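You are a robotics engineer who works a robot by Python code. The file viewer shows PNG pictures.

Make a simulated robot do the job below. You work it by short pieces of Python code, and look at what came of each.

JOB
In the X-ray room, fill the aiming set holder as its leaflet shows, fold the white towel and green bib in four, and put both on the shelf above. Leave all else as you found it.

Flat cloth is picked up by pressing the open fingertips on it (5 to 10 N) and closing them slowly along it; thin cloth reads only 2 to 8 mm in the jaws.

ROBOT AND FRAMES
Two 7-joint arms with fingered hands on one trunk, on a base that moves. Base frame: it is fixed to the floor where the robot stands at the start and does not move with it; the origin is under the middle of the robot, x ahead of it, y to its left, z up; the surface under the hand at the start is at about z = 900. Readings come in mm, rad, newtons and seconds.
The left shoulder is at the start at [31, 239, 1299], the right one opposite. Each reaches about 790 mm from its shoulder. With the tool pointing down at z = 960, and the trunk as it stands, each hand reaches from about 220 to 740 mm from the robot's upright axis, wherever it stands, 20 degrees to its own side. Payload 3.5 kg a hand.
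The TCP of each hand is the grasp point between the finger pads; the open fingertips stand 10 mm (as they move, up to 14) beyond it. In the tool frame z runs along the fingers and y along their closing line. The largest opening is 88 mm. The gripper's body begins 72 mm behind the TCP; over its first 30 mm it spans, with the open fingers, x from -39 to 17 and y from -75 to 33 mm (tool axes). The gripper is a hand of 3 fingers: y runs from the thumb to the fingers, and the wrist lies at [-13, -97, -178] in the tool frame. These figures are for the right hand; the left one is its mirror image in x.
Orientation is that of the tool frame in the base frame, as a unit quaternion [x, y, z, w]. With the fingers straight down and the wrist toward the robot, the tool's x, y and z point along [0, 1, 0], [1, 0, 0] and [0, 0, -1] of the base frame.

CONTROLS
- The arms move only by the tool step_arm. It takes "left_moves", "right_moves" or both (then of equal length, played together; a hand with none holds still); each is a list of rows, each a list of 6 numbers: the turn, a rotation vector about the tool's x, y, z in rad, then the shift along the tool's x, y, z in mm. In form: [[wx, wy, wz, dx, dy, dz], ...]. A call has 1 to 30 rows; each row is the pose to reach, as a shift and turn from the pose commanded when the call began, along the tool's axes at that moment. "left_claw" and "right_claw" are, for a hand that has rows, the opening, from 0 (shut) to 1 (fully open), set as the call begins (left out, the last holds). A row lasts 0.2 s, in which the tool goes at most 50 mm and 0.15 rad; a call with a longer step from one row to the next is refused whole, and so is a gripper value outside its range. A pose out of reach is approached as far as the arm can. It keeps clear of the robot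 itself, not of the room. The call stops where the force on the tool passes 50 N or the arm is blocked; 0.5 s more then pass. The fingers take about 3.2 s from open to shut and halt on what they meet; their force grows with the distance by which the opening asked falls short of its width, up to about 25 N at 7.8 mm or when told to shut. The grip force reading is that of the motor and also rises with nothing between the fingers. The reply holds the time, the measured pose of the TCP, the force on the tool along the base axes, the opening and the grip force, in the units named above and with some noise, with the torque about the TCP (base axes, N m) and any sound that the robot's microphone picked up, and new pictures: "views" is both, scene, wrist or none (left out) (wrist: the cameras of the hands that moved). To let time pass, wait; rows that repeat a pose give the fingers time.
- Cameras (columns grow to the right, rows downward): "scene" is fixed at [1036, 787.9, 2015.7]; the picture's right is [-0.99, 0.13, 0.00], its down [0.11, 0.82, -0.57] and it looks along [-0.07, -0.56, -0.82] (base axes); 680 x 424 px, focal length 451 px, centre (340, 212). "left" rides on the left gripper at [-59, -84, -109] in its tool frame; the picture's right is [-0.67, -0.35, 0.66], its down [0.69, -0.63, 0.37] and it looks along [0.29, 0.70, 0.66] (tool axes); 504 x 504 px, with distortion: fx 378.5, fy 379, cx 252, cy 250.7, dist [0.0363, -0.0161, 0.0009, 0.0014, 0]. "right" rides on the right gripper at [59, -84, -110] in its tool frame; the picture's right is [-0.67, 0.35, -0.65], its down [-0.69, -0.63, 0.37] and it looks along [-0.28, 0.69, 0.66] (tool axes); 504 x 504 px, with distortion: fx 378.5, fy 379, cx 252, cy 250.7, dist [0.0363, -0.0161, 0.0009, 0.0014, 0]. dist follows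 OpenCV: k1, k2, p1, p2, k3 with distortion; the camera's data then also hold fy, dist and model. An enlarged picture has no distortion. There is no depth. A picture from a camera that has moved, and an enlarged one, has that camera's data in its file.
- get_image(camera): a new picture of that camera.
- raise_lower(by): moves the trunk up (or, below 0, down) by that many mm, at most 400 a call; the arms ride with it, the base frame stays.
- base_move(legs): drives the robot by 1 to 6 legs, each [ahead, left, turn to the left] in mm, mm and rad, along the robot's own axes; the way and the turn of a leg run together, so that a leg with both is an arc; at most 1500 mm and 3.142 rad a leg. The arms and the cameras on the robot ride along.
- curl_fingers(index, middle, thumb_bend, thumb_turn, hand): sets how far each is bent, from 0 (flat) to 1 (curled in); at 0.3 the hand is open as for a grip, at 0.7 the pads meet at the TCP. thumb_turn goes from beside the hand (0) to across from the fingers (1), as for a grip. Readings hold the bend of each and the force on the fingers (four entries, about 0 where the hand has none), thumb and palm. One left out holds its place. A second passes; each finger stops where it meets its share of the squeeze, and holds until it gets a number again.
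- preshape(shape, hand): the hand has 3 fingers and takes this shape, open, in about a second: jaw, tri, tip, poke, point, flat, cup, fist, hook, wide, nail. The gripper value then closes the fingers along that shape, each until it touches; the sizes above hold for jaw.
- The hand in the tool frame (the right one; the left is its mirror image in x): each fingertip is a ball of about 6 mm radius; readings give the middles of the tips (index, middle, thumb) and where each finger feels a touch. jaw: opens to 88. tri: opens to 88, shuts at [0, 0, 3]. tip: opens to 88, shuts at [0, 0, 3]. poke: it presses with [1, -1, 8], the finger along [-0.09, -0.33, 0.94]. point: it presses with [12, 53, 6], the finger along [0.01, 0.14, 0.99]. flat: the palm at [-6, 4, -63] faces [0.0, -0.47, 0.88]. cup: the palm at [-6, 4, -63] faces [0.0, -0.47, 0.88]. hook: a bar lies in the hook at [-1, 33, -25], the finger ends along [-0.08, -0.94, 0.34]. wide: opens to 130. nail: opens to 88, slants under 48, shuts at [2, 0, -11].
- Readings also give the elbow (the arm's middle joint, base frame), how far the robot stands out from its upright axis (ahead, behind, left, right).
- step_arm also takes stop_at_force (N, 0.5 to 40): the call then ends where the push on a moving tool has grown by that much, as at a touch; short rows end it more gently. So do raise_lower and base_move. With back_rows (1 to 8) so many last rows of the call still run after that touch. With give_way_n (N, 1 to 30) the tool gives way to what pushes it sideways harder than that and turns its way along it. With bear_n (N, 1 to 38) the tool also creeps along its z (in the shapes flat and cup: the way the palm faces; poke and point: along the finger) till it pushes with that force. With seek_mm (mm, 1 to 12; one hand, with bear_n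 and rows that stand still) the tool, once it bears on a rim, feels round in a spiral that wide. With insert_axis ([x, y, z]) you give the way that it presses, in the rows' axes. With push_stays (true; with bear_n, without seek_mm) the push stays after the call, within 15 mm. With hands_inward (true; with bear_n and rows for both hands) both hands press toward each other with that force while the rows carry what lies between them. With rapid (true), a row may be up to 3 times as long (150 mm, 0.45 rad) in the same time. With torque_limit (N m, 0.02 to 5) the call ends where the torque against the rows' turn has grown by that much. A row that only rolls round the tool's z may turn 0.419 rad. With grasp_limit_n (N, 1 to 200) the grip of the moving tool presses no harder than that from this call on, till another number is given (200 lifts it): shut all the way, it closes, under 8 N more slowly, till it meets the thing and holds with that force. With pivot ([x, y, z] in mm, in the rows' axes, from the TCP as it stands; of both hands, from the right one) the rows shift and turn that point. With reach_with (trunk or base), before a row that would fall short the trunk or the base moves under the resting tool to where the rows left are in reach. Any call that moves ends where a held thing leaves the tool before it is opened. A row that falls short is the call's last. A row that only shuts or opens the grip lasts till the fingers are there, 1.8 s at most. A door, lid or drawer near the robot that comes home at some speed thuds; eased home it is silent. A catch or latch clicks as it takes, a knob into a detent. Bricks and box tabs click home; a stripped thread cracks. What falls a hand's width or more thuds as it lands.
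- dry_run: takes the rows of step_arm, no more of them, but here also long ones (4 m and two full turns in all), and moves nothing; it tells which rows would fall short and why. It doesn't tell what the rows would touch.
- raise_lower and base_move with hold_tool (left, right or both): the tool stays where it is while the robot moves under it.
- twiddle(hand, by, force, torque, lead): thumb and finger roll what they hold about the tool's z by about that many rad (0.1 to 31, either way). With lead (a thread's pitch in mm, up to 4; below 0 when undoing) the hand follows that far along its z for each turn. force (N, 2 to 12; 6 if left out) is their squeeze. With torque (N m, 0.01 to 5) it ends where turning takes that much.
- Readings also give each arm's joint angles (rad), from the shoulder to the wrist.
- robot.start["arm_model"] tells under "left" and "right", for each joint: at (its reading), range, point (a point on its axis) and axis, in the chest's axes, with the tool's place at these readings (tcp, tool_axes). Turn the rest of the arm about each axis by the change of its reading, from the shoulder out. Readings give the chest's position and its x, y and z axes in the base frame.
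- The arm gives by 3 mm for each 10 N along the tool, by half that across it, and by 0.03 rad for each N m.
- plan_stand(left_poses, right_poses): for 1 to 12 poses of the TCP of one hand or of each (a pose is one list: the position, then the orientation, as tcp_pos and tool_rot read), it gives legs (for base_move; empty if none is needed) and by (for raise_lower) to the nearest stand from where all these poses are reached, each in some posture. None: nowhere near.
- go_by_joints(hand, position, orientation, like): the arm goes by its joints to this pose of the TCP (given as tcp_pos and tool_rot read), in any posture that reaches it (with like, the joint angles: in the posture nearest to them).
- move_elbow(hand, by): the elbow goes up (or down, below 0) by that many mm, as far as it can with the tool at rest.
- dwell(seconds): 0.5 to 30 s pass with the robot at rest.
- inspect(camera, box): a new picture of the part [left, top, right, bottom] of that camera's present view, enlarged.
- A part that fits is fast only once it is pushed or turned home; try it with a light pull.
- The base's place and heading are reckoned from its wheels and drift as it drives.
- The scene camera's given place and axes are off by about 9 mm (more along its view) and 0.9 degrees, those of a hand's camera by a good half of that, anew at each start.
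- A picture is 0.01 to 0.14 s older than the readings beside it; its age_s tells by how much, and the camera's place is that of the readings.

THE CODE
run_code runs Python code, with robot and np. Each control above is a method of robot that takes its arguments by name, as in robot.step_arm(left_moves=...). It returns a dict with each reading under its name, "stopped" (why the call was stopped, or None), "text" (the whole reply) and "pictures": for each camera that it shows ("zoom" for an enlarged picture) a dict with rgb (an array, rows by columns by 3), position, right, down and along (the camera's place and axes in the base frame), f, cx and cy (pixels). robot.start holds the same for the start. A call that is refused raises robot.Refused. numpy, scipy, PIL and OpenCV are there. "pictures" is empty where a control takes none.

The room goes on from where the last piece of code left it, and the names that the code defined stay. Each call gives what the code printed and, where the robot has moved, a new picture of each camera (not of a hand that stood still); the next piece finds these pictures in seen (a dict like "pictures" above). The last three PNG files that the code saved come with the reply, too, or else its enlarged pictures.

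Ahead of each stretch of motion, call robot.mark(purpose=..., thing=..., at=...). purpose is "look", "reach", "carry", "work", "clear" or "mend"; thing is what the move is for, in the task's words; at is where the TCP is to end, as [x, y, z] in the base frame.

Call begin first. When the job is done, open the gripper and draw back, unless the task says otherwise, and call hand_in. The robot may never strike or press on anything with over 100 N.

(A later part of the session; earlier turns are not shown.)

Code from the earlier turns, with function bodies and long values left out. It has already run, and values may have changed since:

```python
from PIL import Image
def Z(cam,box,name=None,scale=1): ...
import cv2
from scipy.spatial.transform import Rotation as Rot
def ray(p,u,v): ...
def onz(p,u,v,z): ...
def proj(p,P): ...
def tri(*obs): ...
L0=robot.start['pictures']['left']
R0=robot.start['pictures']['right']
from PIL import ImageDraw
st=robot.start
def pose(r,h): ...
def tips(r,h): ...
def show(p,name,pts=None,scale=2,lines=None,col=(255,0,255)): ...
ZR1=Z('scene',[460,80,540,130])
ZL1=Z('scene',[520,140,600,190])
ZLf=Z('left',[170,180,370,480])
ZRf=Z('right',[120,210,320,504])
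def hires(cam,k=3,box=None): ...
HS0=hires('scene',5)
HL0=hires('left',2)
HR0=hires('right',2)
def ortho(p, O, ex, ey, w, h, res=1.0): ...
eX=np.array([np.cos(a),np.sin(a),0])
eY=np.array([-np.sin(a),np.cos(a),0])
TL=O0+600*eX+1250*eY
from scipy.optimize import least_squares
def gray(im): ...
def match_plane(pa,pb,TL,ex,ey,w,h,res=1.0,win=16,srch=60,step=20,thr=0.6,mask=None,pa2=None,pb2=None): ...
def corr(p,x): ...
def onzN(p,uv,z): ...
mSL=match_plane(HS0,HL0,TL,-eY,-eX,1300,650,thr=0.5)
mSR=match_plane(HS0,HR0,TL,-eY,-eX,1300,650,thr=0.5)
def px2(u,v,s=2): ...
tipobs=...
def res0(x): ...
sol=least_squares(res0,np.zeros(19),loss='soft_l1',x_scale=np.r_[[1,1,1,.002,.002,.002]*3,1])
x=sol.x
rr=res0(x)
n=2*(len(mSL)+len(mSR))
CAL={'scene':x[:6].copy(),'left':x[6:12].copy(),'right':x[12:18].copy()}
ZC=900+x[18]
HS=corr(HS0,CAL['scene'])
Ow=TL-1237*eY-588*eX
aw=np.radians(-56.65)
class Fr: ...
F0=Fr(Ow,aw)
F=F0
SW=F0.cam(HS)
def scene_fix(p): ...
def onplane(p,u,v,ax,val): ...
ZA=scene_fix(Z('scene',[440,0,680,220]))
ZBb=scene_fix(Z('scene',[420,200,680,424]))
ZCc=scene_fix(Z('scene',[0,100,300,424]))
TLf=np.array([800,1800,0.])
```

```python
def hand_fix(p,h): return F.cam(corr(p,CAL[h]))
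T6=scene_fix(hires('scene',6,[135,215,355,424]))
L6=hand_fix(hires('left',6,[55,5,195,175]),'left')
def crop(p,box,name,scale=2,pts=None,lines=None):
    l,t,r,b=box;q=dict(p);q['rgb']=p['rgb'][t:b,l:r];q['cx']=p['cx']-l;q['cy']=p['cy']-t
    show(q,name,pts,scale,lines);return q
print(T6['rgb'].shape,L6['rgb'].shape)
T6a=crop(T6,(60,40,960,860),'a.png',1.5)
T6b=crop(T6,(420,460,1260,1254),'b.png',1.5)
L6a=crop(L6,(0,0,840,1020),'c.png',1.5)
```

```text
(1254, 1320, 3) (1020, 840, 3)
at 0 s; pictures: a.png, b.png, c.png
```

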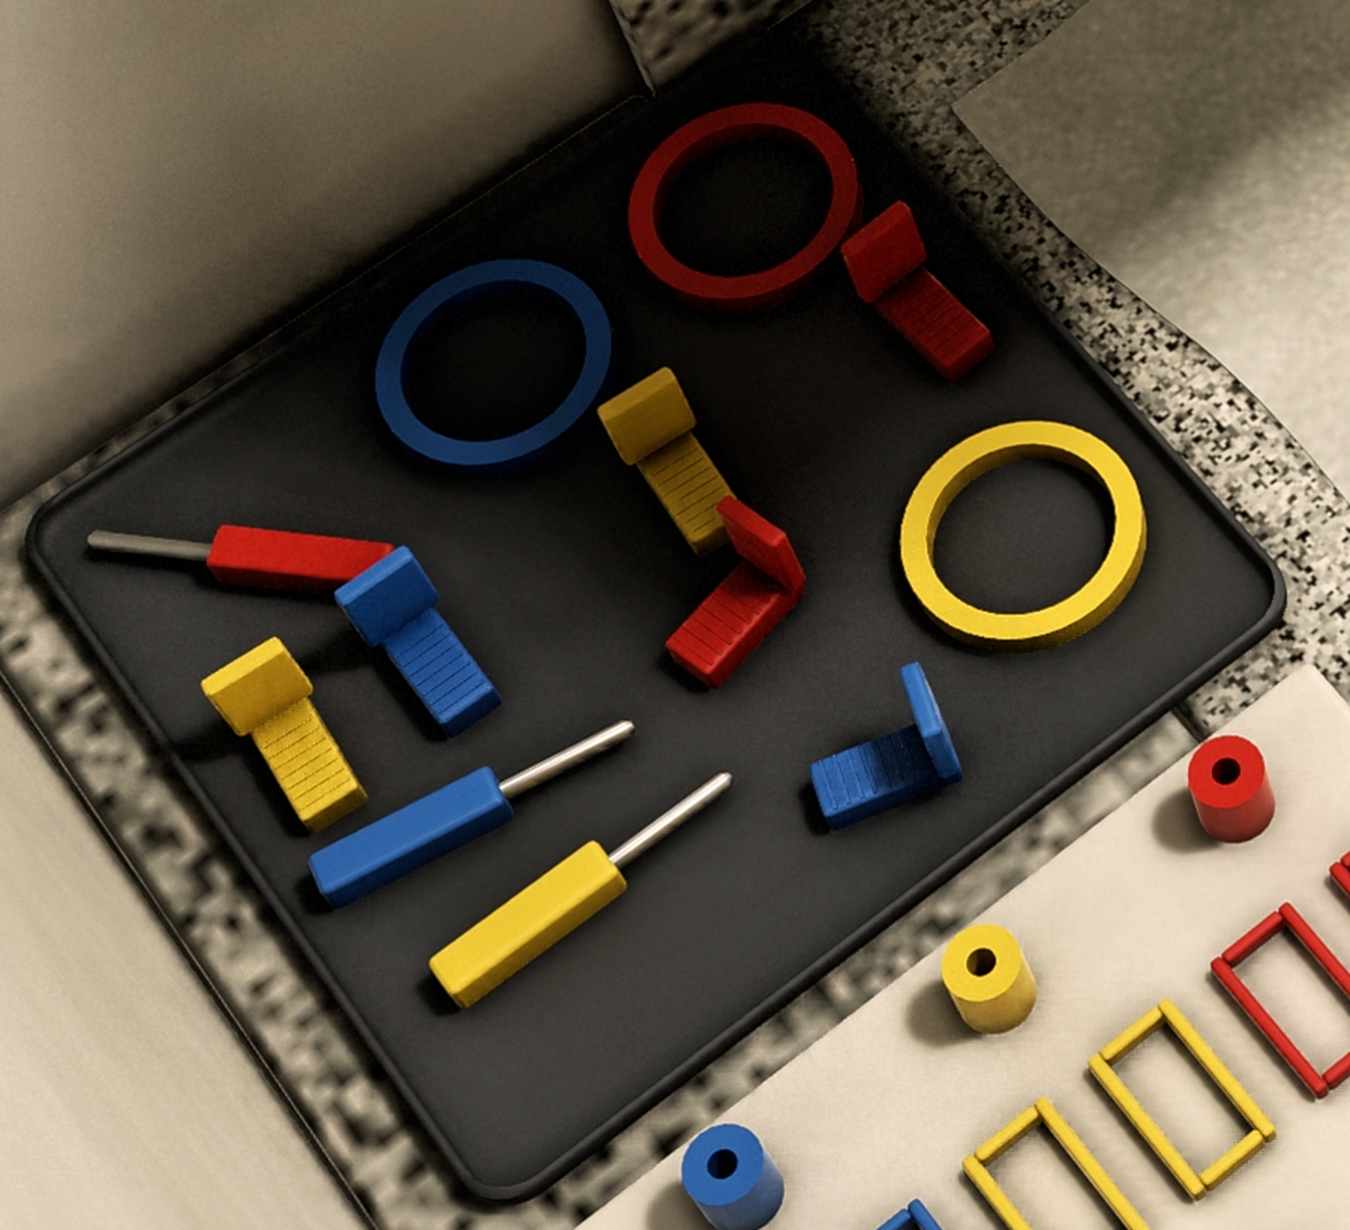

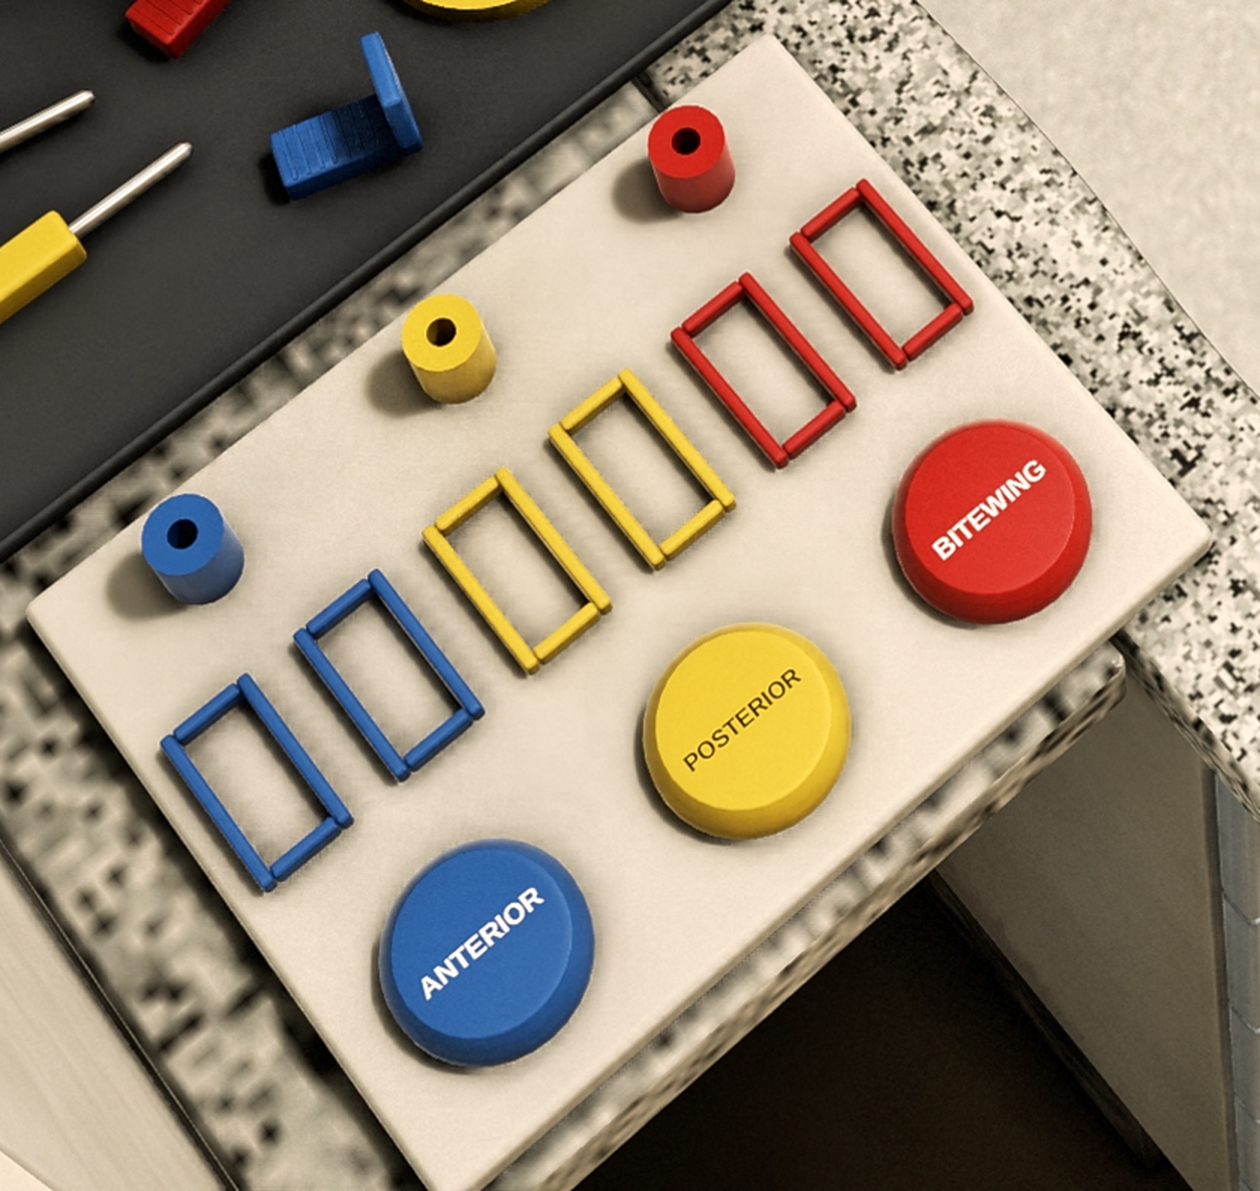

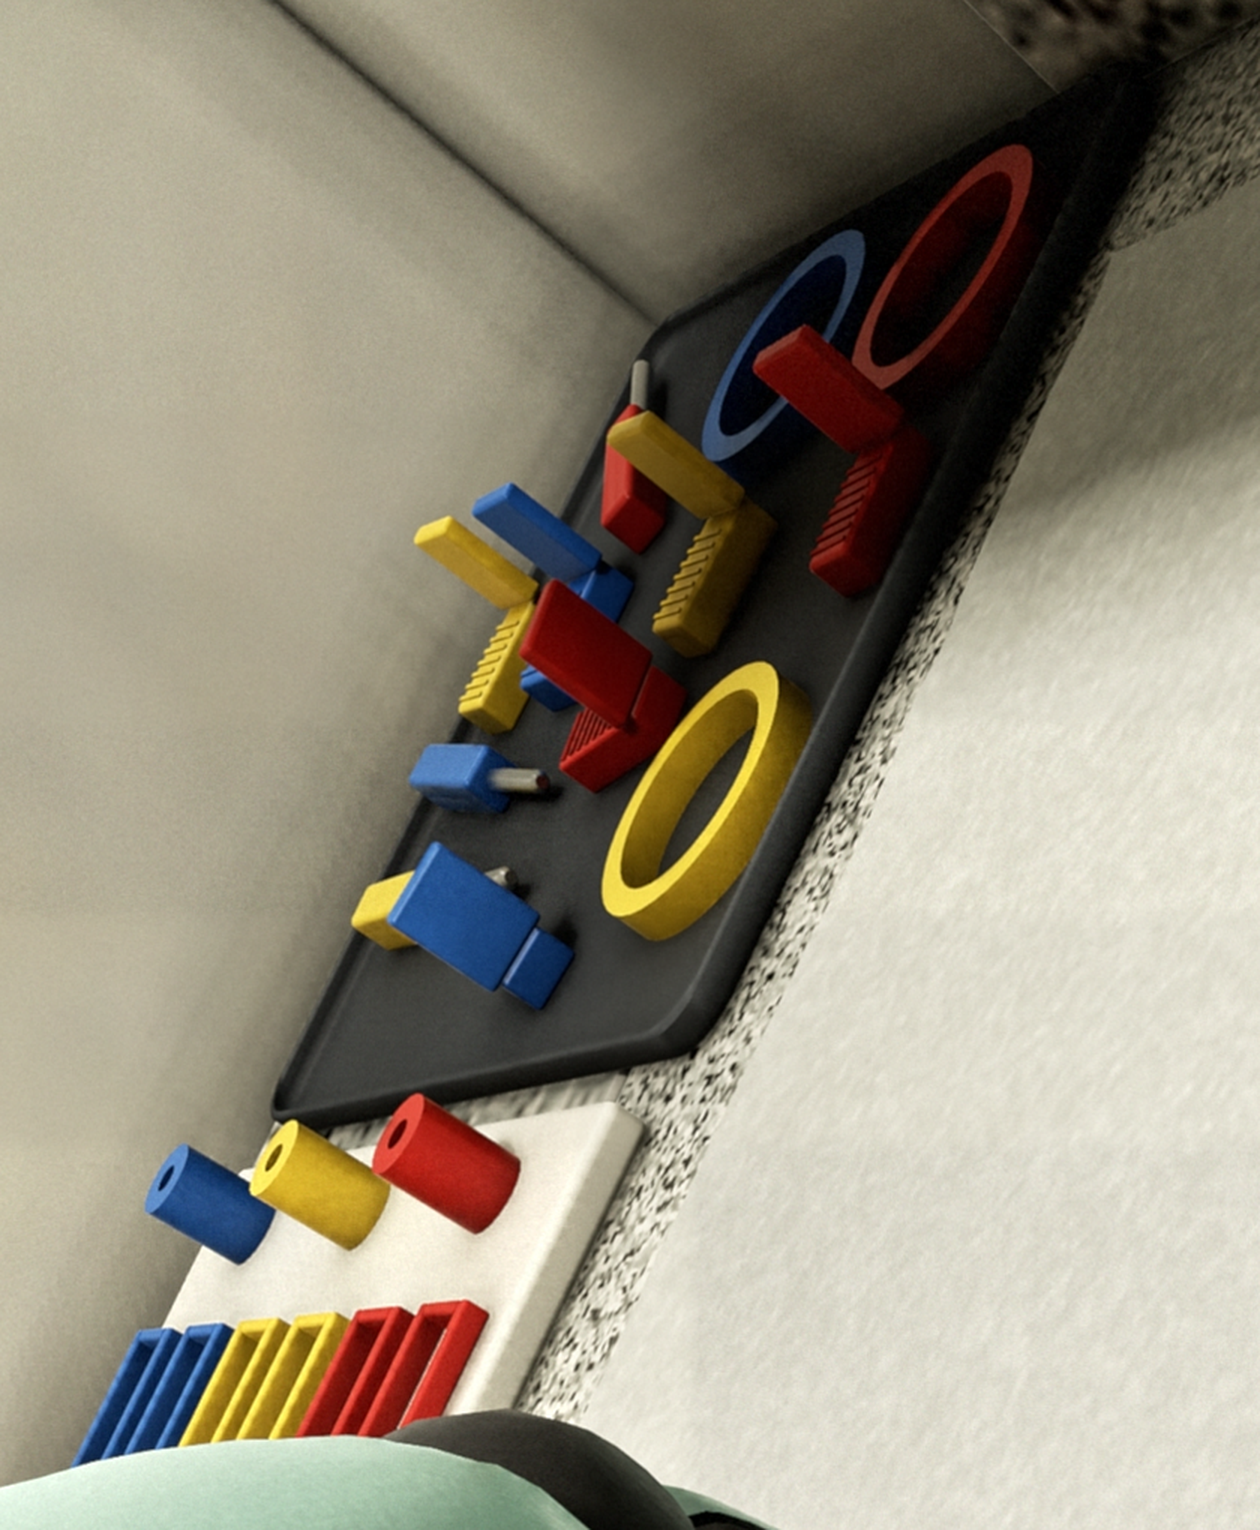

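```python
def o(p,u,v,s=1.5): return (p,)+px2(u,v,s)
np.set_printoptions(precision=1)
for n,a,b in [('red sock',o(T6b,686,140),(397,1134)),('yel sock',o(T6b,441,331),(273,1160)),('blue sock',o(T6b,181,534),(166,1182)),
 ('holder back right top',o(T6b,767,33),(613,1102)),('frame red2 back right top',o(T6b,863,180),(468,1301)),
 ('yring top',o(T6a,1023,530),(690,790)),('bring top',o(T6a,493,361),(784,345)),('rring top',o(T6a,743,200),(942,267)),
 ('B2 plate top A',o(T6a,917,662),(437,842)),('B2 plate top B',o(T6a,942,727),(392,922)),('B2 base bottom',o(T6a,962,778),(541,1009)),
 ('R1 plate top back right',o(T6a,903,201),(806,326)),('R1 base front right bottom',o(T6a,993,350),(853,598)),
 ('Y2 plate top back right',o(T6a,667,367),(648,411)),('B1 plate top br',o(T6a,405,546),(512,484)),('Y1 plate top br',o(T6a,275,637),(448,517)),
 ('blue pin tip',o(T6a,630,726),(544,781)),('red pin tip',o(T6a,90,540),(641,364)),('yel pin tip',o(T6a,729,778),(509,877)),
 ('blue handle top back right',o(T6a,490,767),(488,745)),('backsplash',o(T6a,652,93),(1054,92))]:
    print(n,*tri(a,o(L6a,*b)))
```

```text
red sock [241.1 887.  939.5] [0.2, 0.2]
yel sock [240.8 970.6 939.5] [0.5, 0.5]
blue sock [ 240.6 1054.4  939.2] [0.7, 0.7]
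holder back right top [264.  844.6 912.2] [0.1, 0.1]
frame red2 back right top [206.8 853.3 919.5] [0.0, 0.0]
yring top [353.4 882.2 914.9] [0.2, 0.2]
bring top [508.9 970.7 914.7] [0.2, 0.2]
rring top [506.5 881.4 914.9] [0.4, 0.4]
B2 plate top A [322.8 934.2 947.2] [0.3, 0.3]
B2 plate top B [301.3 940.2 946.9] [0.2, 0.2]
B2 base bottom [304.1 940.1 906.4] [0.1, 0.1]
R1 plate top back right [452.3 850.5 946.7] [0.2, 0.2]
R1 base front right bottom [409.4 853.5 910.3] [2.2, 2.2]
Y2 plate top back right [451.1 935.8 947. ] [0.1, 0.1]
B1 plate top br [ 451.8 1024.5  946.3] [0.0, 0.0]
Y1 plate top br [ 450.9 1067.2  946.9] [0.1, 0.1]
blue pin tip [ 379.3 1003.7  911.7] [0.1, 0.1]
red pin tip [ 538.  1092.8  912.9] [0.5, 0.5]
yel pin tip [346.2 991.  912.5] [0.2, 0.2]
blue handle top back right [ 392.1 1041.   918.3] [0.4, 0.4]
backsplash [564.3 880.2 909. ] [0.6, 0.6]
at 0 s; pictures: none, as the robot has not moved
```

```python
def plan(p,X0,X1,Y0,Y1,z,res,name=None,grid=10,lines=None,gain=1.0):
    im=ortho(p,np.array([X1,Y1,z],float),np.array([0,-1.,0]),np.array([-1.,0,0]),Y1-Y0,X1-X0,res)
    if gain!=1: im=(255*(im/255.)**(1/gain)).astype(np.uint8)
    im=Image.fromarray(im);d=ImageDraw.Draw(im)
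    if grid:
        for X in range(int(np.ceil(X0/grid)*grid),int(X1)+1,grid):
            d.text((0,(X1-X)/res-5),str(X),fill=(0,255,0))
            for Y in range(int(np.ceil(Y0/grid)*grid),int(Y1)+1,grid):
                u,v=(Y1-Y)/res,(X1-X)/res; d.ellipse([u-1,v-1,u+1,v+1],fill=(0,255,0))
        for Y in range(int(np.ceil(Y0/grid)*grid),int(Y1)+1,grid): d.text(((Y1-Y)/res-10,0),str(Y),fill=(0,255,0))
    if lines is not None:
        for L in lines: d.line([((Y1-q[1])/res,(X1-q[0])/res) for q in L],fill=(255,0,255))
    if name: im.save(name)
    return im
plan(T6,280,580,820,1140,916,0.25,'a.png',gain=1.5)
plan(T6,60,280,830,1110,920,0.2,'b.png')
```

```text
at 0 s; pictures: a.png, b.png
```

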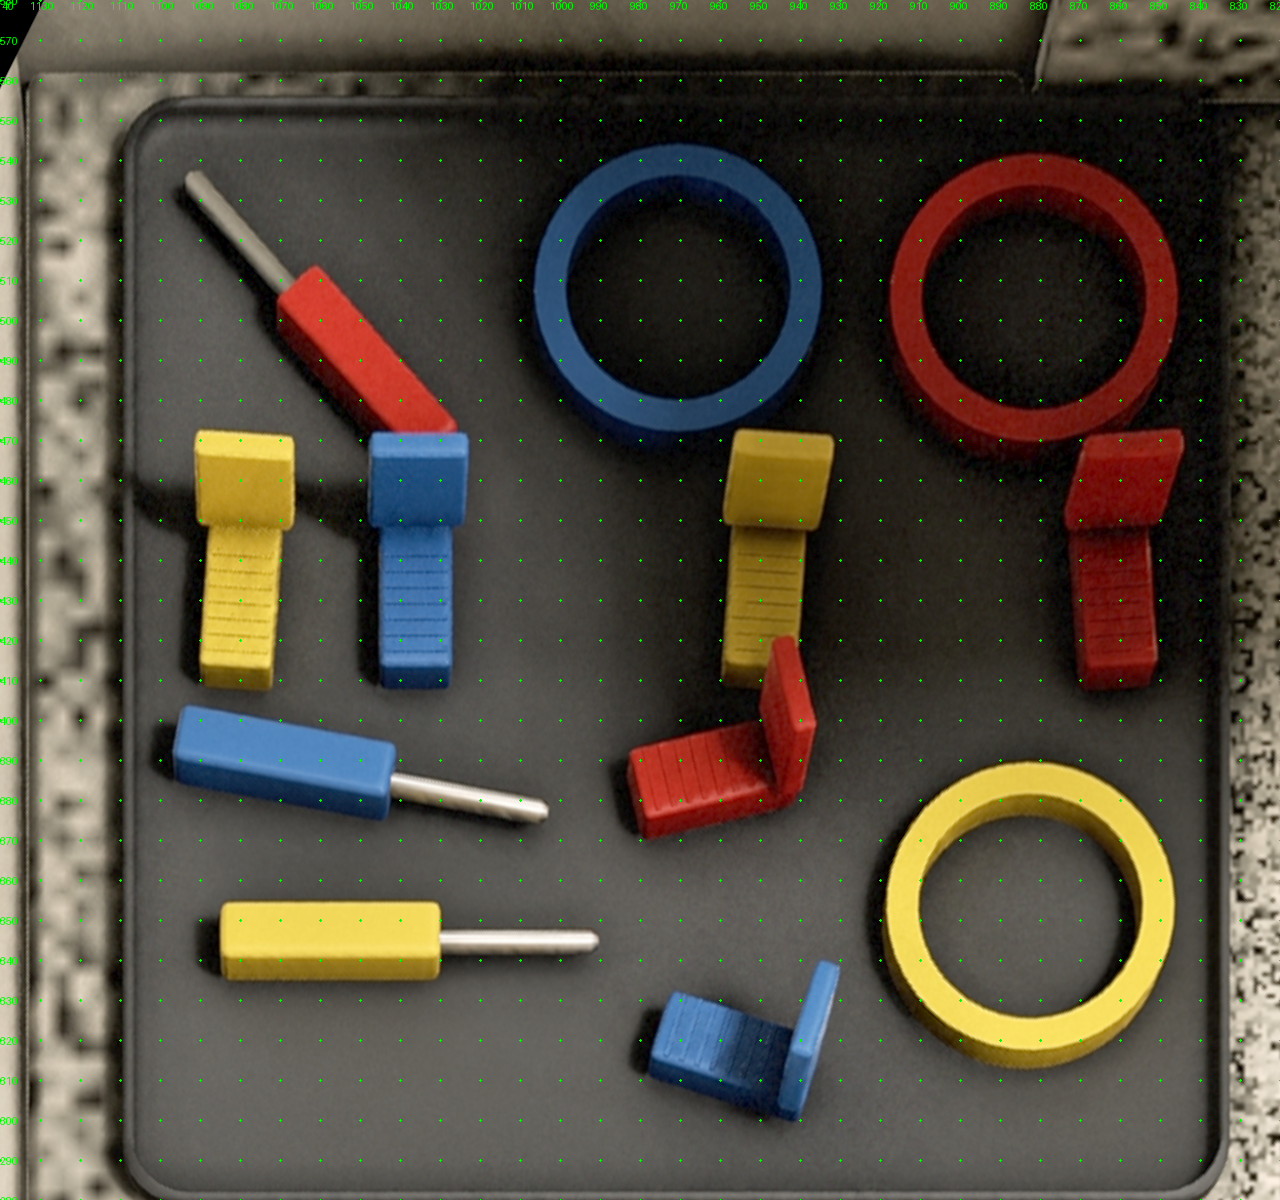

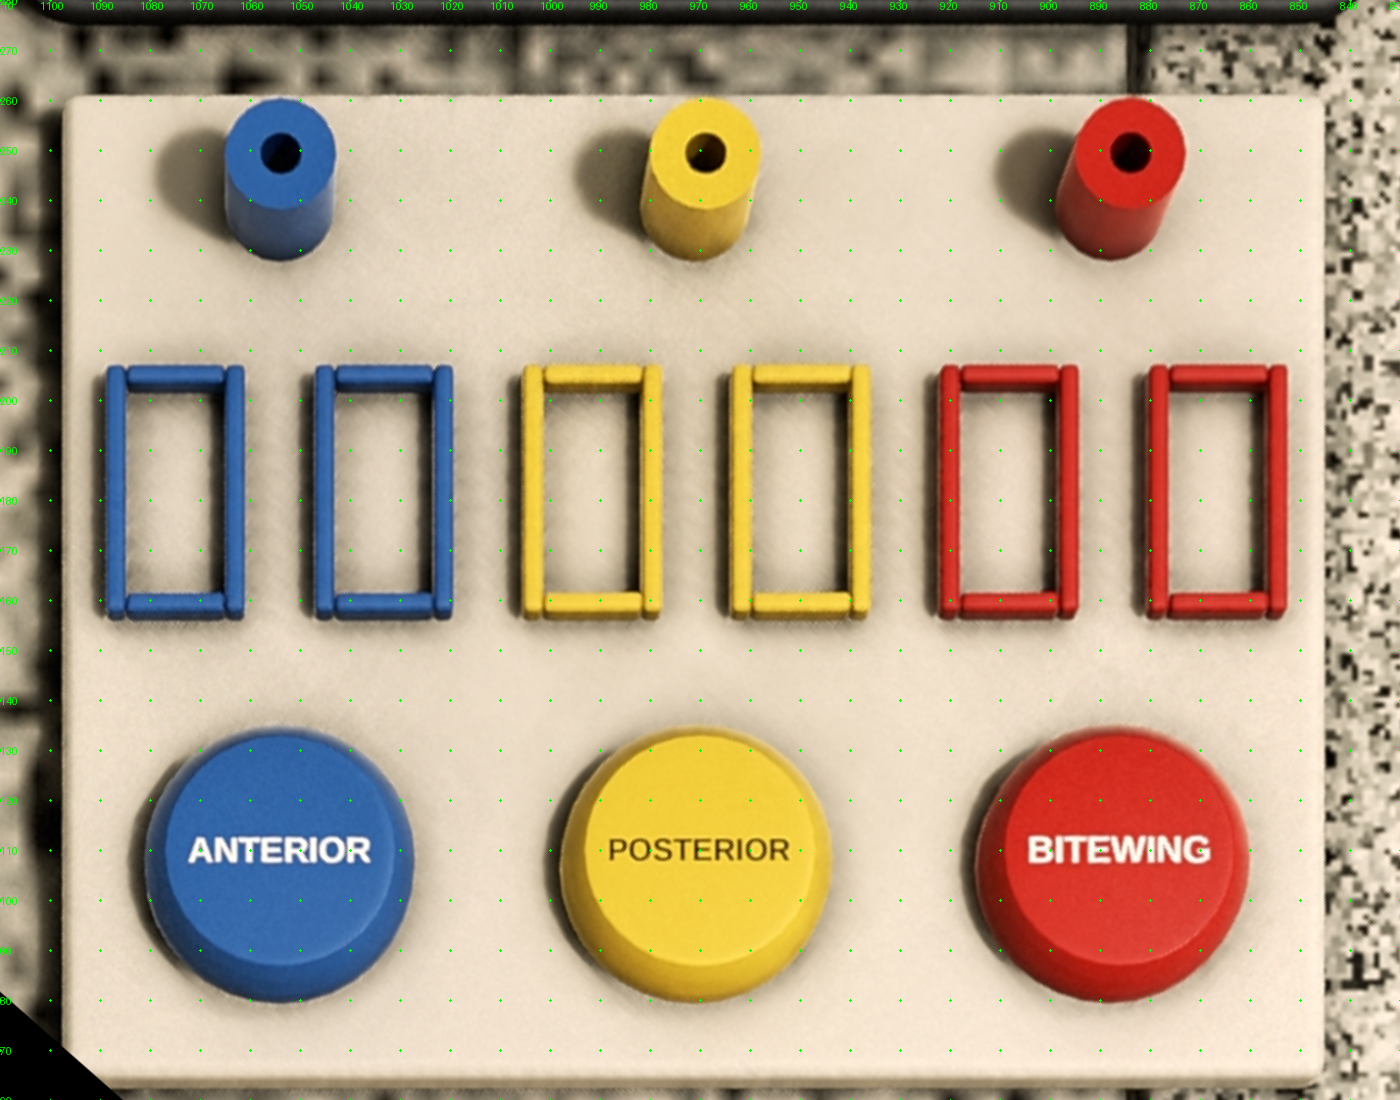

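```python
AM=robot.start['arm_model']
def rodr(ax,t):
    x,y,z=ax;K=np.array([[0,-z,y],[z,0,-x],[-y,x,0]]);return np.eye(3)+np.sin(t)*K+(1-np.cos(t))*K@K
ARM={}
for h in('left','right'):
    m=AM[h];ax=np.array(m['axis']);ax/=np.linalg.norm(ax,axis=1)[:,None]
    T=np.array(m['tool_axes']).T;U,_,Vt=np.linalg.svd(T)
    ARM[h]=dict(at=np.array(m['at']),rng=np.array(m['range']),pt=np.array(m['point']),ax=ax,tcp=np.array(m['tcp']),T=U@Vt)
def fk(h,q):
    m=ARM[h];R=np.eye(3);t=np.zeros(3);P=[];A=[]
    for i in range(7):
        P.append(R@m['pt'][i]+t);A.append(R@m['ax'][i])
        Ri=rodr(m['ax'][i],q[i]-m['at'][i]);t=t+R@(m['pt'][i]-Ri@m['pt'][i]);R=R@Ri
    return R@m['tcp']+t,R@m['T'],np.array(P),np.array(A)
def chest(r): return np.array(r['chest position']),np.array(r['chest axes']).T
cp,cR=chest(st)
PJ={}
for h in('left','right'):
    p,R,P,A=fk(h,st[h+'_joint angles']);print(h,cp+cR@p,st[h+'_tcp_pos'],cp+cR@P[3],st[h+'_elbow']);PJ[h]=cp+P@cR.T
    print('tool-frame joints',(P[4:]-p)@R,(A[4:]@R).round(3))
RB=scene_fix(hires('scene',4,[460,0,680,340]))
pts=F0.toW(np.vstack([PJ['left'],PJ['right']]))
# camera places
cams=F0.toW([L0['position'],R0['position']])
q=crop(RB,(0,0,880,1360),'a.png',1.2,pts=np.vstack([pts,cams]),lines=[pts[:7],pts[7:]])
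def rrect(a,b,r,n=8):
    out=[]
    for k,(sx,sy) in enumerate([(1,1),(-1,1),(-1,-1),(1,-1)]):
        for t in np.linspace(0,np.pi/2,n)+k*np.pi/2: out.append([sx*(a-r)+r*np.cos(t),sy*(b-r)+r*np.sin(t)])
    return np.array(out+out[:1])
ls=[F0.toW(np.c_[rrect(250,240,90),np.full(33,z)]) for z in(60,150,250)]
show(ZBb,'b.png',lines=ls)
```

```text
left [ 392.    93.  1071.6] [394.2, 92.9, 1070.0] [ 248.8  363.1 1130.6] [249.0, 363.0, 1131.0]
tool-frame joints [[ 185.4 -110.4  -89.6]
 [  12.8  -96.8 -177.8]
 [  12.7  -63.7 -133.9]] [[ 0.9 -0.1  0.5]
 [ 0.5 -0.9  0. ]
 [ 0.  -0.6 -0.8]]
right [ 423.6 -203.8 1027. ] [425.4, -204.0, 1025.1] [ 119.6 -252.2 1008.5] [120.0, -252.0, 1009.0]
tool-frame joints [[ -36.6 -222.9  -31.7]
 [ -12.7  -96.8 -177.8]
 [ -12.7  -63.8 -133.9]] [[ 0.1  0.6 -0.8]
 [-0.5  0.9 -0. ]
 [-0.   0.6  0.8]]
at 0 s; pictures: a.png, b.png
```

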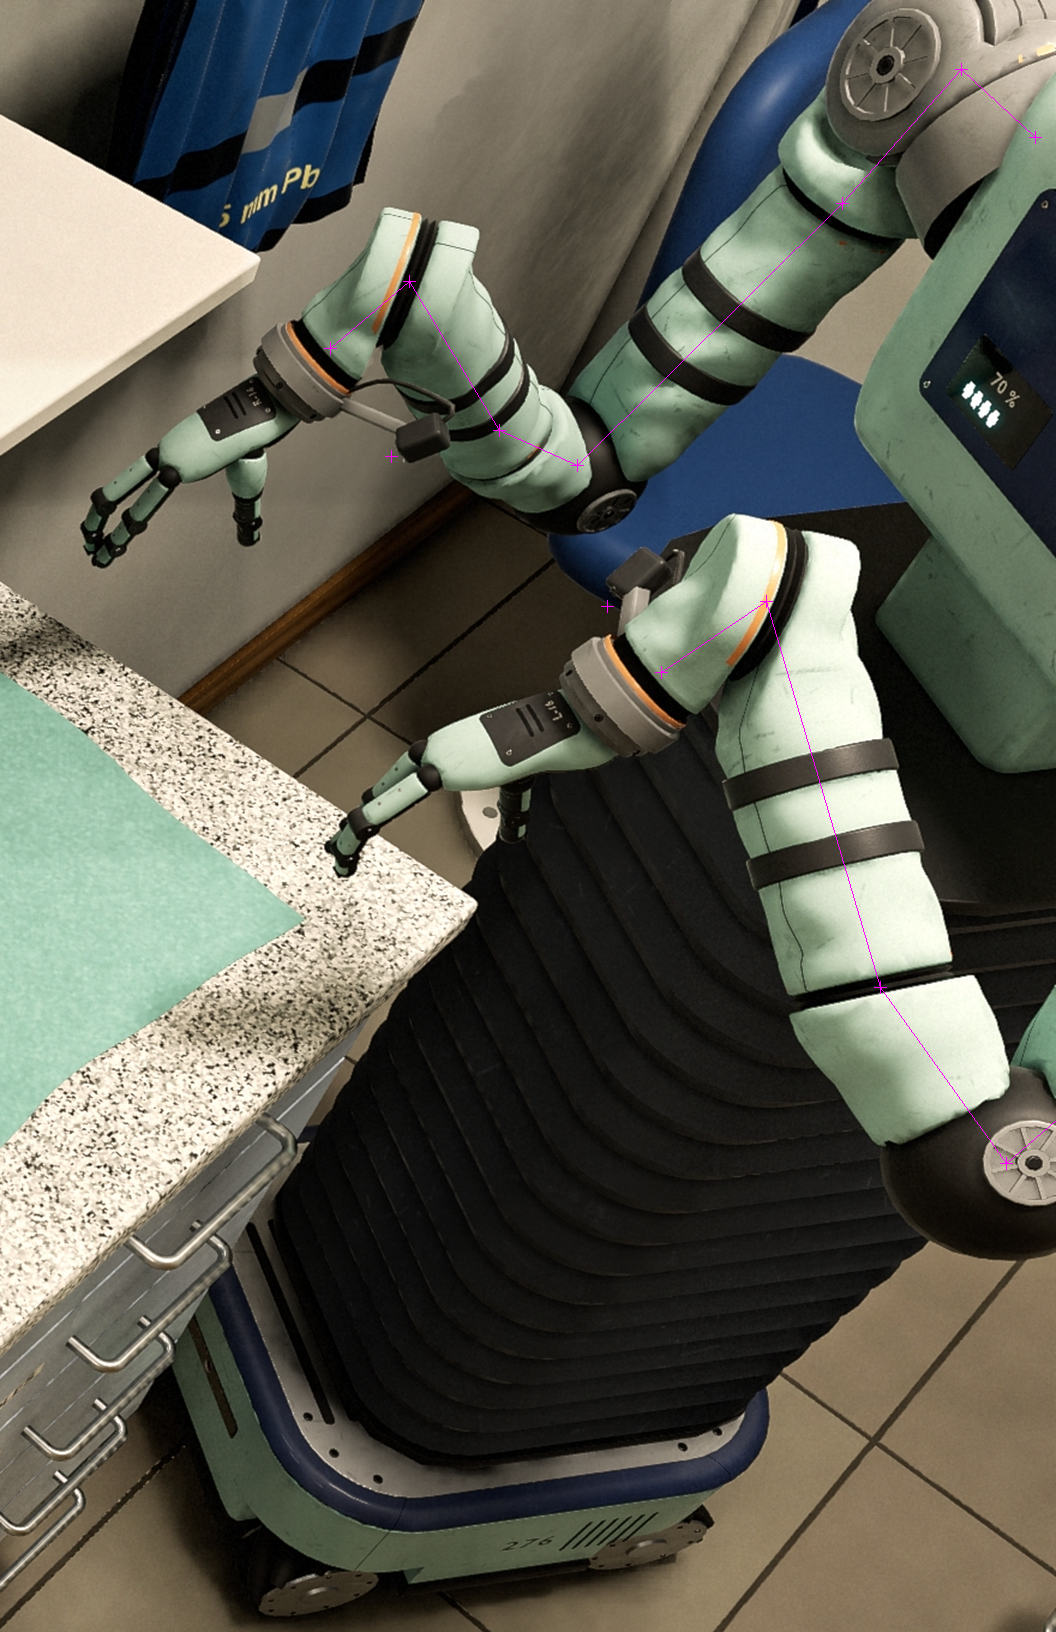

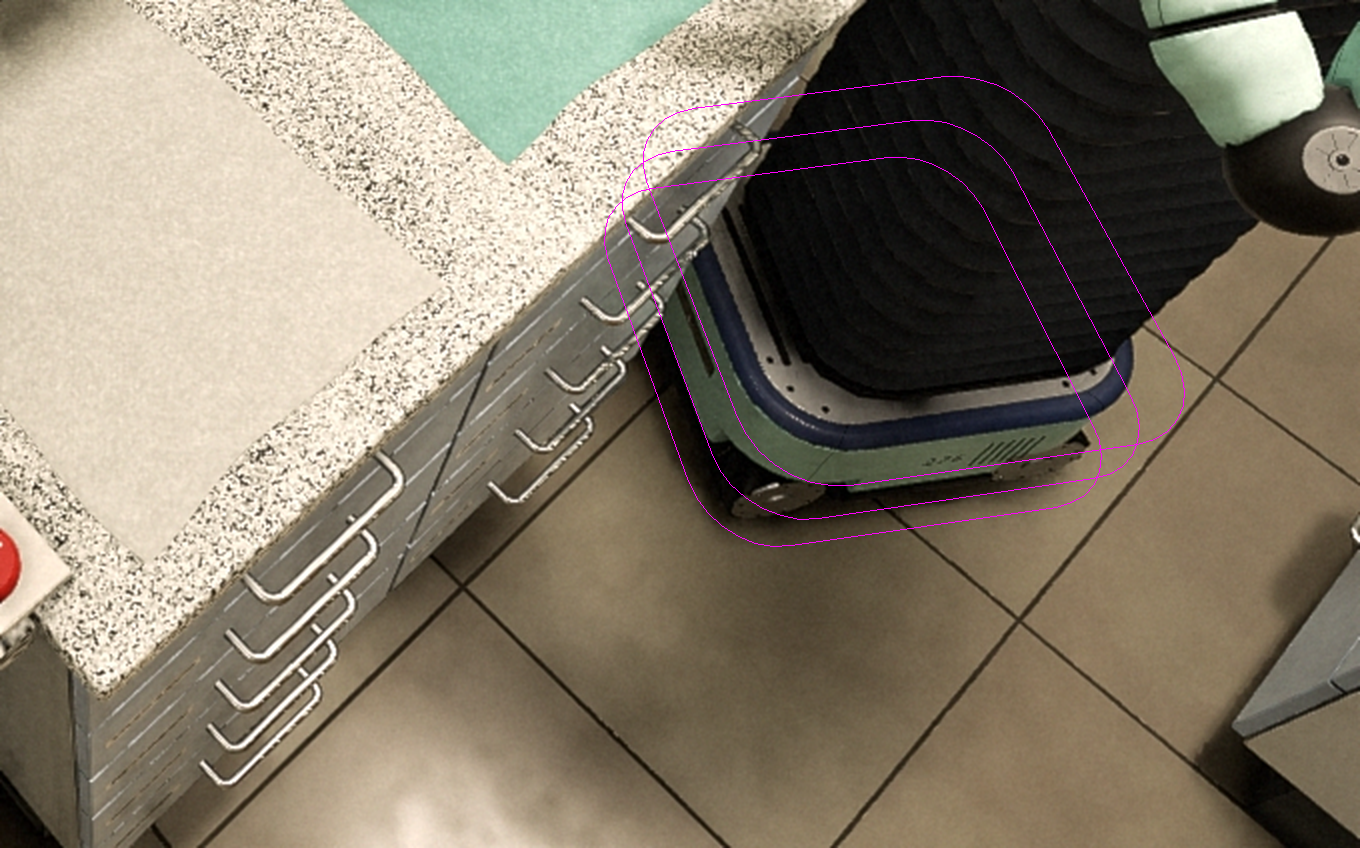

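```python
for z in (50,60): print('wheels',F0.toB(onz(ZBb,*px2(778,498),z)),F0.toB(onz(ZBb,*px2(1040,464),z)))
for z in (200,250,300): print(z,'bumper',[F0.toB(onz(ZBb,*px2(*uv),z))[:2] for uv in [(695,262),(750,398),(850,446),(1080,418),(1133,368)]])
LW=F0.cam(corr(HL0,CAL['left']))
print('handle',tri((ZBb,)+px2(657,238),(LW,657,728)),tri((ZBb,)+px2(755,147),(LW,880,828)))
print('beige cab',[onz(LW,287,884,z) for z in (80,100,120)],onz(LW,313,915,0))
print('grey handle',onplane(ZBb,*px2(1354,530),0,-630))
r=robot.dry_run(right_moves=[[0,0,0,0,200,0],[0,0,0,0,300,60],[0,0,0,0,400,100]]);print(r['text'])
q=[0.7071,0.7071,0,0]
for xx in (700,760,820,880):
    print(xx,robot.plan_stand(right_poses=[[xx,-200,910]+q])['text'])
```

```text
wheels [149.5 180.5  50. ] [-171.4  184.8   50. ]
wheels [154.1 183.6  60. ] [-165.2  187.8   60. ]
200 bumper [array([207.6, -62. ]), array([205.8, 111.6]), array([117.7, 181.5]), array([-146.5,  186.7]), array([-233.5,  138.7])]
250 bumper [array([230.6, -38.6]), array([228.9, 130.2]), array([143.3, 198.2]), array([-113.7,  203.2]), array([-198.3,  156.6])]
300 bumper [array([253.7, -15.1]), array([251.9, 148.9]), array([168.8, 214.9]), array([-80.8, 219.8]), array([-163. ,  174.5])]
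handle (array([-11.4, 281.3, 777.1]), [3.2, 3.2]) (array([-11.4, 153.4, 780.9]), [1.9, 1.9])
beige cab [array([-691.8, 1413. ,   80. ]), array([-679. , 1388.1,  100. ]), array([-666.2, 1363.2,  120. ])] [-745.2 1386.8    0. ]
grey handle [-630.  -375.4  173.3]
right hand would fall short: row 2, 3 (row 2: the arm is stretched; short by 25.0 mm and 0.0 rad; the last pose is in reach with the trunk moved by -350.0 mm; with reach_with the robot looks for a place from which the rows are in reach)
right fingertips at the last pose, as now bent (base frame): [[873.0, -199.0, 925.0], [874.0, -213.0, 924.0], [774.0, -204.0, 926.0]]
700 legs: [[0.0, 0.0, 0.262]]
by: -200.0
760 legs: [[0.0, -75.0, 0.0], [0.0, 0.0, 0.524]]
by: -200.0
820 legs: [[75.0, -150.0, 0.0], [0.0, 0.0, 0.524]]
by: -200.0
880 legs: [[75.0, -150.0, 0.0], [0.0, 0.0, 0.524]]
by: -300.0
at 0 s; pictures: scene
```

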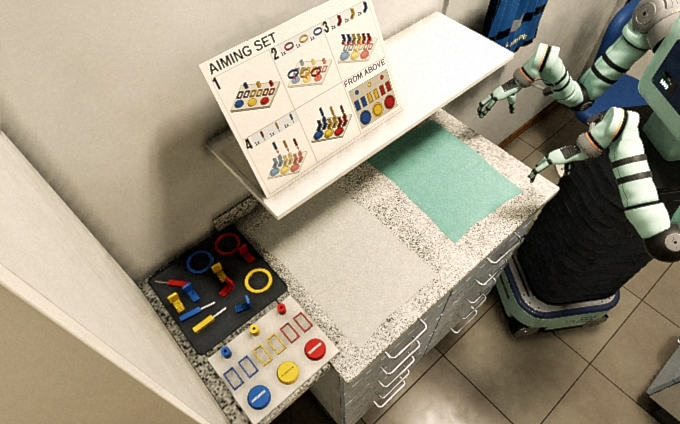

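```python
RD=np.array([[0,1,0],[1,0,0],[0,0,-1.]]).T
def ori(yaw,roll=0,pitch=0):
    # roll>0: wrist leans to the hand's right ; pitch>0: fingers tilt forward
    return (Rot.from_euler('z',yaw,degrees=True)*Rot.from_euler('x',roll,degrees=True)*Rot.from_euler('y',-pitch,degrees=True)).as_matrix()@RD
def rv(M):
    return Rot.from_matrix(M).as_rotvec()
def ik(h,p,R,q0,it=60,qpref=None):
    m=ARM[h];q=np.array(q0,float);lo,hi=m['rng'][:,0]+.05,m['rng'][:,1]-.05
    for k in range(it):
        pp,RR,P,A=fk(h,q);e=np.r_[(p-pp)/300,rv(R@RR.T)]
        if np.linalg.norm(e)<1e-3 and (qpref is None or k>12): break
        J=np.vstack([np.cross(A,pp-P).T/300,A.T]);n=np.linalg.norm(e)
        if n>.4: e*=.4/n
        w=np.ones(7)
        for _ in range(3):
            Jw=J*w;Ji=Jw.T@np.linalg.inv(Jw@Jw.T+1e-3*np.eye(6));dq=w*(Ji@e)
            if qpref is not None and k<12: dq+=w*((np.eye(7)-Ji@Jw)@(0.3*(qpref-q)))
            bad=((q+dq<lo)|(q+dq>hi))&(w>0)
            if not bad.any(): break
            q=np.where(bad,np.clip(q+dq,lo,hi),q);w[bad]=0
        q=np.clip(q+dq,lo,hi)
    pp,RR,P,A=fk(h,q)
    return q,np.linalg.norm(p-pp)+300*np.linalg.norm(rv(R@RR.T))
BOX={'cupboard':([-7,1133,0],[600,1800,2100]),'wall':([575,-900,0],[700,1800,2500]),'shelf':([288,0,1207],[600,818,1229]),'leaflet':([335,390,1229],[560,810,1530]),
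     'counter':([0,0,0],[600,881,901]),'nook':([55,881,860],[600,1135,901]),'splash':([563,0,900],[600,881,980]),'holder':([65,843,900],[265,1099,913])}
def boxd(P,b):
    d=np.maximum(np.array(b[0])-P,P-np.array(b[1]));return np.linalg.norm(np.maximum(d,0),axis=-1)+np.minimum(d.max(-1),0)
HSPH=np.array([[-13,-48,-113,36],[-13,-64,-134,38],[-13,-80,-156,42],[-13,-97,-178,54],[65,-98,-123,23],[-4,8,-70,21],[-7,-12,-85,22],[-10,-32,-100,24],[0,-38,-72,19],[0,-38,-50,14]],float)
def spheres(h,q,cp,cR):
    p,R,P,A=fk(h,q);hs=HSPH.copy()
    if h=='left': hs[:,0]*=-1
    S=[np.c_[p+hs[:,:3]@R.T,hs[:,3]]]
    for a,b,r,n in[(1,3,52,6),(3,4,52,3),(4,5,46,5)]:
        S.append(np.c_[np.linspace(P[a],P[b],n),np.full(n,r)])
    S=np.vstack(S);S[:,:3]=cp+S[:,:3]@cR.T;return S
def clear(S,boxes=None):
    best=(1e9,'',0)
    for n,b in (boxes or BOX).items():
        d=boxd(S[:,:3],b)-S[:,3];i=d.argmin()
        if d[i]<best[0]: best=(round(float(d[i])),n,int(i))
    return best
def standchest(X,Y,hd,dz=0):
    Rz=Rot.from_euler('z',hd,degrees=True).as_matrix();return np.array([X,Y,dz])+Rz@cp,Rz@cR
rng=np.random.default_rng(0)
def best_ik(h,p,R,stand,seeds):
    c,C=standchest(*stand);out=[]
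    for s in seeds:
        q,e=ik(h,C.T@(np.array(p)-c),C.T@R,s,qpref=np.array(s))
        S=spheres(h,q,c,C);out.append((e,clear(S),q,S[15,:3]))
    return out
poses={'ringR':([506.5,881.4,915],ori(48)),'ringB':([509,970.7,915],ori(52)),'ringY':([353,882,915],ori(35)),
'discB':([108.5,1054,922],ori(45)),'discR':([108.5,887,922],ori(45)),
'Y1':([449,1079,938],ori(-3,25)),'R1':([449,862,938],ori(3,5)),'frB':([199,1075,945],ori(0,25)),'frR':([199,866,945],ori(0,5)),
'B2rev':([313,940,938],ori(76)),'R2rev':([391,945,938],ori(105)),'fr180':([199,1033,945],ori(180)),'fr180r':([199,908,945],ori(180)),
'B2':([313,940,938],ori(-104)),'fr90':([182,1033,926],ori(90)),
'rodRed':([490,1048,915],ori(136,-45)),'rodRed2':([490,1048,915],ori(-44,45)),'rodB':([392,1055,915],ori(-10,20)),'insB':([240,1054,985],ori(20,45)),'insR':([240,887,985],ori(20,45))}
qR0=np.array(st['right_joint angles']);qL0=np.array(st['left_joint angles'])
seeds=[qR0,np.array([.785,.6,.8,2.27,1.4,-2.43,2.15]),np.array([.785,.6,-.8,2.27,1.4,-2.43,2.15])]
print([fk('right',s)[0] for s in seeds],[fk('right',s)[2][3] for s in seeds])
for stand in [(-290,850,56,0),(-265,800,75,0),(-290,950,40,-100)]:
    print(stand)
    for n,(p,R) in poses.items():
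        print('  ',n,[(round(e),c,el.round(-1).astype(int).tolist()) for e,c,q,el in best_ik('right',p,R,stand,[seeds[0],seeds[2]])])
```

```text
[array([ 450.9, -203.9, -256.3]), array([ 437.1, -445.5,  118.2]), array([ 416.8,  -90.7, -213.4])] [array([ 147.5, -252.3, -281.8]), array([ 265.2, -397.3, -137.5]), array([ 273.9, -362.1, -157.5])]
(-290, 850, 56, 0)
   ringR [(0, (28, 'splash', 5), [170, 740, 1130]), (0, (28, 'splash', 5), [190, 700, 1150])]
   ringB [(1, (10, 'shelf', 17), [200, 820, 1190]), (1, (5, 'shelf', 18), [200, 820, 1190])]
   ringY [(0, (50, 'counter', 9), [40, 670, 1020]), (0, (15, 'shelf', 18), [180, 590, 1230])]
   discB [(0, (45, 'holder', 9), [-30, 720, 1000]), (0, (45, 'holder', 9), [170, 720, 1130])]
   discR [(0, (45, 'holder', 9), [-110, 580, 1030]), (0, (45, 'holder', 9), [110, 540, 1160])]
   Y1 [(0, (19, 'cupboard', 4), [120, 820, 1080]), (0, (19, 'cupboard', 4), [190, 760, 1160])]
   R1 [(0, (39, 'shelf', 3), [100, 700, 1060]), (0, (9, 'shelf', 18), [180, 610, 1190])]
   frB [(0, (28, 'cupboard', 4), [-50, 770, 1000]), (0, (28, 'cupboard', 4), [160, 710, 1110])]
   frR [(0, (68, 'holder', 9), [-100, 670, 1000]), (0, (68, 'holder', 9), [140, 560, 1180])]
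   B2rev [(0, (40, 'shelf', 3), [60, 720, 1030]), (0, (40, 'shelf', 3), [120, 620, 1100])]
   R2rev [(0, (44, 'shelf', 3), [150, 780, 1100]), (0, (44, 'shelf', 3), [170, 730, 1120])]
   fr180 [(0, (33, 'cupboard', 3), [130, 810, 1090]), (0, (33, 'cupboard', 3), [130, 810, 1090])]
   fr180r [(0, (66, 'shelf', 21), [140, 680, 1090]), (0, (67, 'shelf', 21), [130, 690, 1090])]
   B2 [(0, (42, 'cupboard', 3), [50, 940, 1110]), (0, (42, 'cupboard', 3), [50, 940, 1110])]
   fr90 [(0, (49, 'holder', 9), [10, 740, 1010]), (0, (49, 'holder', 9), [160, 650, 1130])]
   rodRed [(298, (-9, 'nook', 4), [170, 850, 1160]), (260, (-27, 'shelf', 18), [200, 800, 1200])]
   rodRed2 [(0, (23, 'cupboard', 4), [120, 830, 1080]), (0, (23, 'cupboard', 4), [180, 800, 1140])]
   rodB [(0, (19, 'cupboard', 4), [80, 800, 1050]), (0, (19, 'cupboard', 4), [180, 740, 1140])]
   insB [(0, (52, 'counter', 17), [-40, 770, 1000]), (0, (93, 'holder', 9), [100, 620, 1070])]
   insR [(0, (52, 'counter', 17), [-70, 690, 990]), (0, (70, 'counter', 17), [-50, 610, 1020])]
(-265, 800, 75, 0)
   ringR [(0, (28, 'splash', 5), [180, 710, 1080]), (0, (23, 'shelf', 17), [220, 650, 1150])]
   ringB [(0, (37, 'wall', 5), [200, 760, 1100]), (0, (12, 'shelf', 17), [240, 710, 1160])]
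   ringY [(0, (50, 'counter', 9), [50, 650, 1020]), (0, (50, 'counter', 9), [150, 560, 1130])]
   discB [(0, (44, 'counter', 15), [10, 710, 1000]), (0, (27, 'shelf', 15), [240, 760, 1150])]
   discR [(26, (24, 'holder', 9), [-10, 530, 1080]), (26, (24, 'holder', 9), [-10, 530, 1080])]
   Y1 [(0, (19, 'cupboard', 4), [140, 810, 1050]), (0, (9, 'shelf', 17), [240, 740, 1160])]
   R1 [(0, (39, 'shelf', 3), [110, 690, 1030]), (0, (39, 'shelf', 3), [180, 600, 1130])]
   frB [(0, (28, 'cupboard', 4), [-30, 760, 990]), (0, (28, 'cupboard', 4), [210, 720, 1110])]
   frR [(9, (62, 'holder', 9), [140, 560, 1140]), (9, (62, 'holder', 9), [140, 560, 1140])]
   B2rev [(0, (40, 'shelf', 3), [80, 700, 1020]), (0, (40, 'shelf', 3), [140, 610, 1080])]
   R2rev [(0, (44, 'shelf', 3), [160, 760, 1060]), (0, (44, 'shelf', 3), [170, 730, 1070])]
   fr180 [(0, (33, 'cupboard', 3), [170, 790, 1070]), (0, (33, 'cupboard', 3), [170, 800, 1070])]
   fr180r [(0, (66, 'shelf', 21), [160, 670, 1080]), (0, (68, 'holder', 9), [160, 670, 1070])]
   B2 [(0, (42, 'cupboard', 3), [50, 970, 1080]), (0, (42, 'cupboard', 3), [50, 960, 1080])]
   fr90 [(0, (49, 'holder', 9), [40, 710, 1000]), (0, (49, 'holder', 9), [190, 650, 1110])]
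   rodRed [(0, (32, 'counter', 4), [210, 820, 1120]), (0, (-27, 'shelf', 17), [260, 790, 1200])]
   rodRed2 [(0, (23, 'cupboard', 4), [120, 820, 1040]), (0, (23, 'cupboard', 4), [210, 770, 1100])]
   rodB [(0, (19, 'cupboard', 4), [90, 790, 1020]), (0, (19, 'shelf', 15), [240, 730, 1160])]
   insB [(0, (42, 'counter', 15), [-30, 750, 990]), (0, (93, 'holder', 9), [120, 620, 1060])]
   insR [(0, (64, 'counter', 17), [-70, 660, 1010]), (0, (86, 'shelf', 3), [-30, 560, 1060])]
(-290, 950, 40, -100)
   ringR [(0, (28, 'splash', 5), [160, 780, 1080]), (0, (28, 'splash', 5), [170, 740, 1100])]
   ringB [(0, (37, 'wall', 5), [180, 840, 1130]), (0, (37, 'wall', 5), [180, 830, 1140])]
   ringY [(0, (-7, 'counter', 15), [50, 740, 950]), (0, (50, 'counter', 9), [80, 620, 1030])]
   discB [(0, (3, 'counter', 18), [-70, 810, 900]), (0, (45, 'holder', 9), [130, 710, 1030])]
   discR [(38, (34, 'holder', 9), [110, 620, 1310]), (38, (34, 'holder', 9), [110, 620, 1310])]
   Y1 [(0, (19, 'cupboard', 4), [110, 860, 1010]), (0, (19, 'cupboard', 4), [170, 780, 1080])]
   R1 [(0, (39, 'shelf', 3), [110, 750, 990]), (0, (39, 'shelf', 3), [130, 650, 1090])]
   frB [(0, (-2, 'counter', 17), [-70, 860, 910]), (0, (28, 'cupboard', 4), [110, 720, 1010])]
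   frR [(4, (67, 'holder', 9), [50, 560, 1080]), (4, (67, 'holder', 9), [50, 560, 1080])]
   B2rev [(0, (7, 'counter', 15), [70, 770, 960]), (0, (25, 'counter', 15), [80, 720, 980])]
   R2rev [(0, (44, 'shelf', 3), [150, 820, 1050]), (0, (44, 'shelf', 3), [160, 780, 1060])]
   fr180 [(0, (33, 'cupboard', 3), [160, 800, 1070]), (0, (33, 'cupboard', 3), [160, 800, 1070])]
   fr180r [(0, (53, 'shelf', 21), [150, 670, 1110]), (0, (53, 'shelf', 21), [150, 670, 1110])]
   B2 [(0, (42, 'cupboard', 3), [50, 990, 1050]), (0, (42, 'cupboard', 3), [50, 990, 1040])]
   fr90 [(0, (-25, 'counter', 15), [20, 790, 930]), (0, (5, 'counter', 15), [60, 730, 960])]
   rodRed [(72, (20, 'nook', 9), [170, 850, 1100]), (56, (25, 'shelf', 18), [190, 780, 1160])]
   rodRed2 [(0, (19, 'holder', 18), [90, 860, 990]), (0, (23, 'cupboard', 4), [160, 790, 1070])]
   rodB [(0, (-1, 'holder', 15), [70, 850, 960]), (0, (19, 'cupboard', 4), [150, 750, 1060])]
   insB [(0, (-31, 'counter', 15), [-20, 830, 920]), (0, (-4, 'counter', 15), [40, 710, 950])]
   insR [(0, (-22, 'counter', 15), [-20, 700, 920]), (0, (-24, 'counter', 15), [-20, 710, 920])]
at 0 s; pictures: none, as the robot has not moved
```

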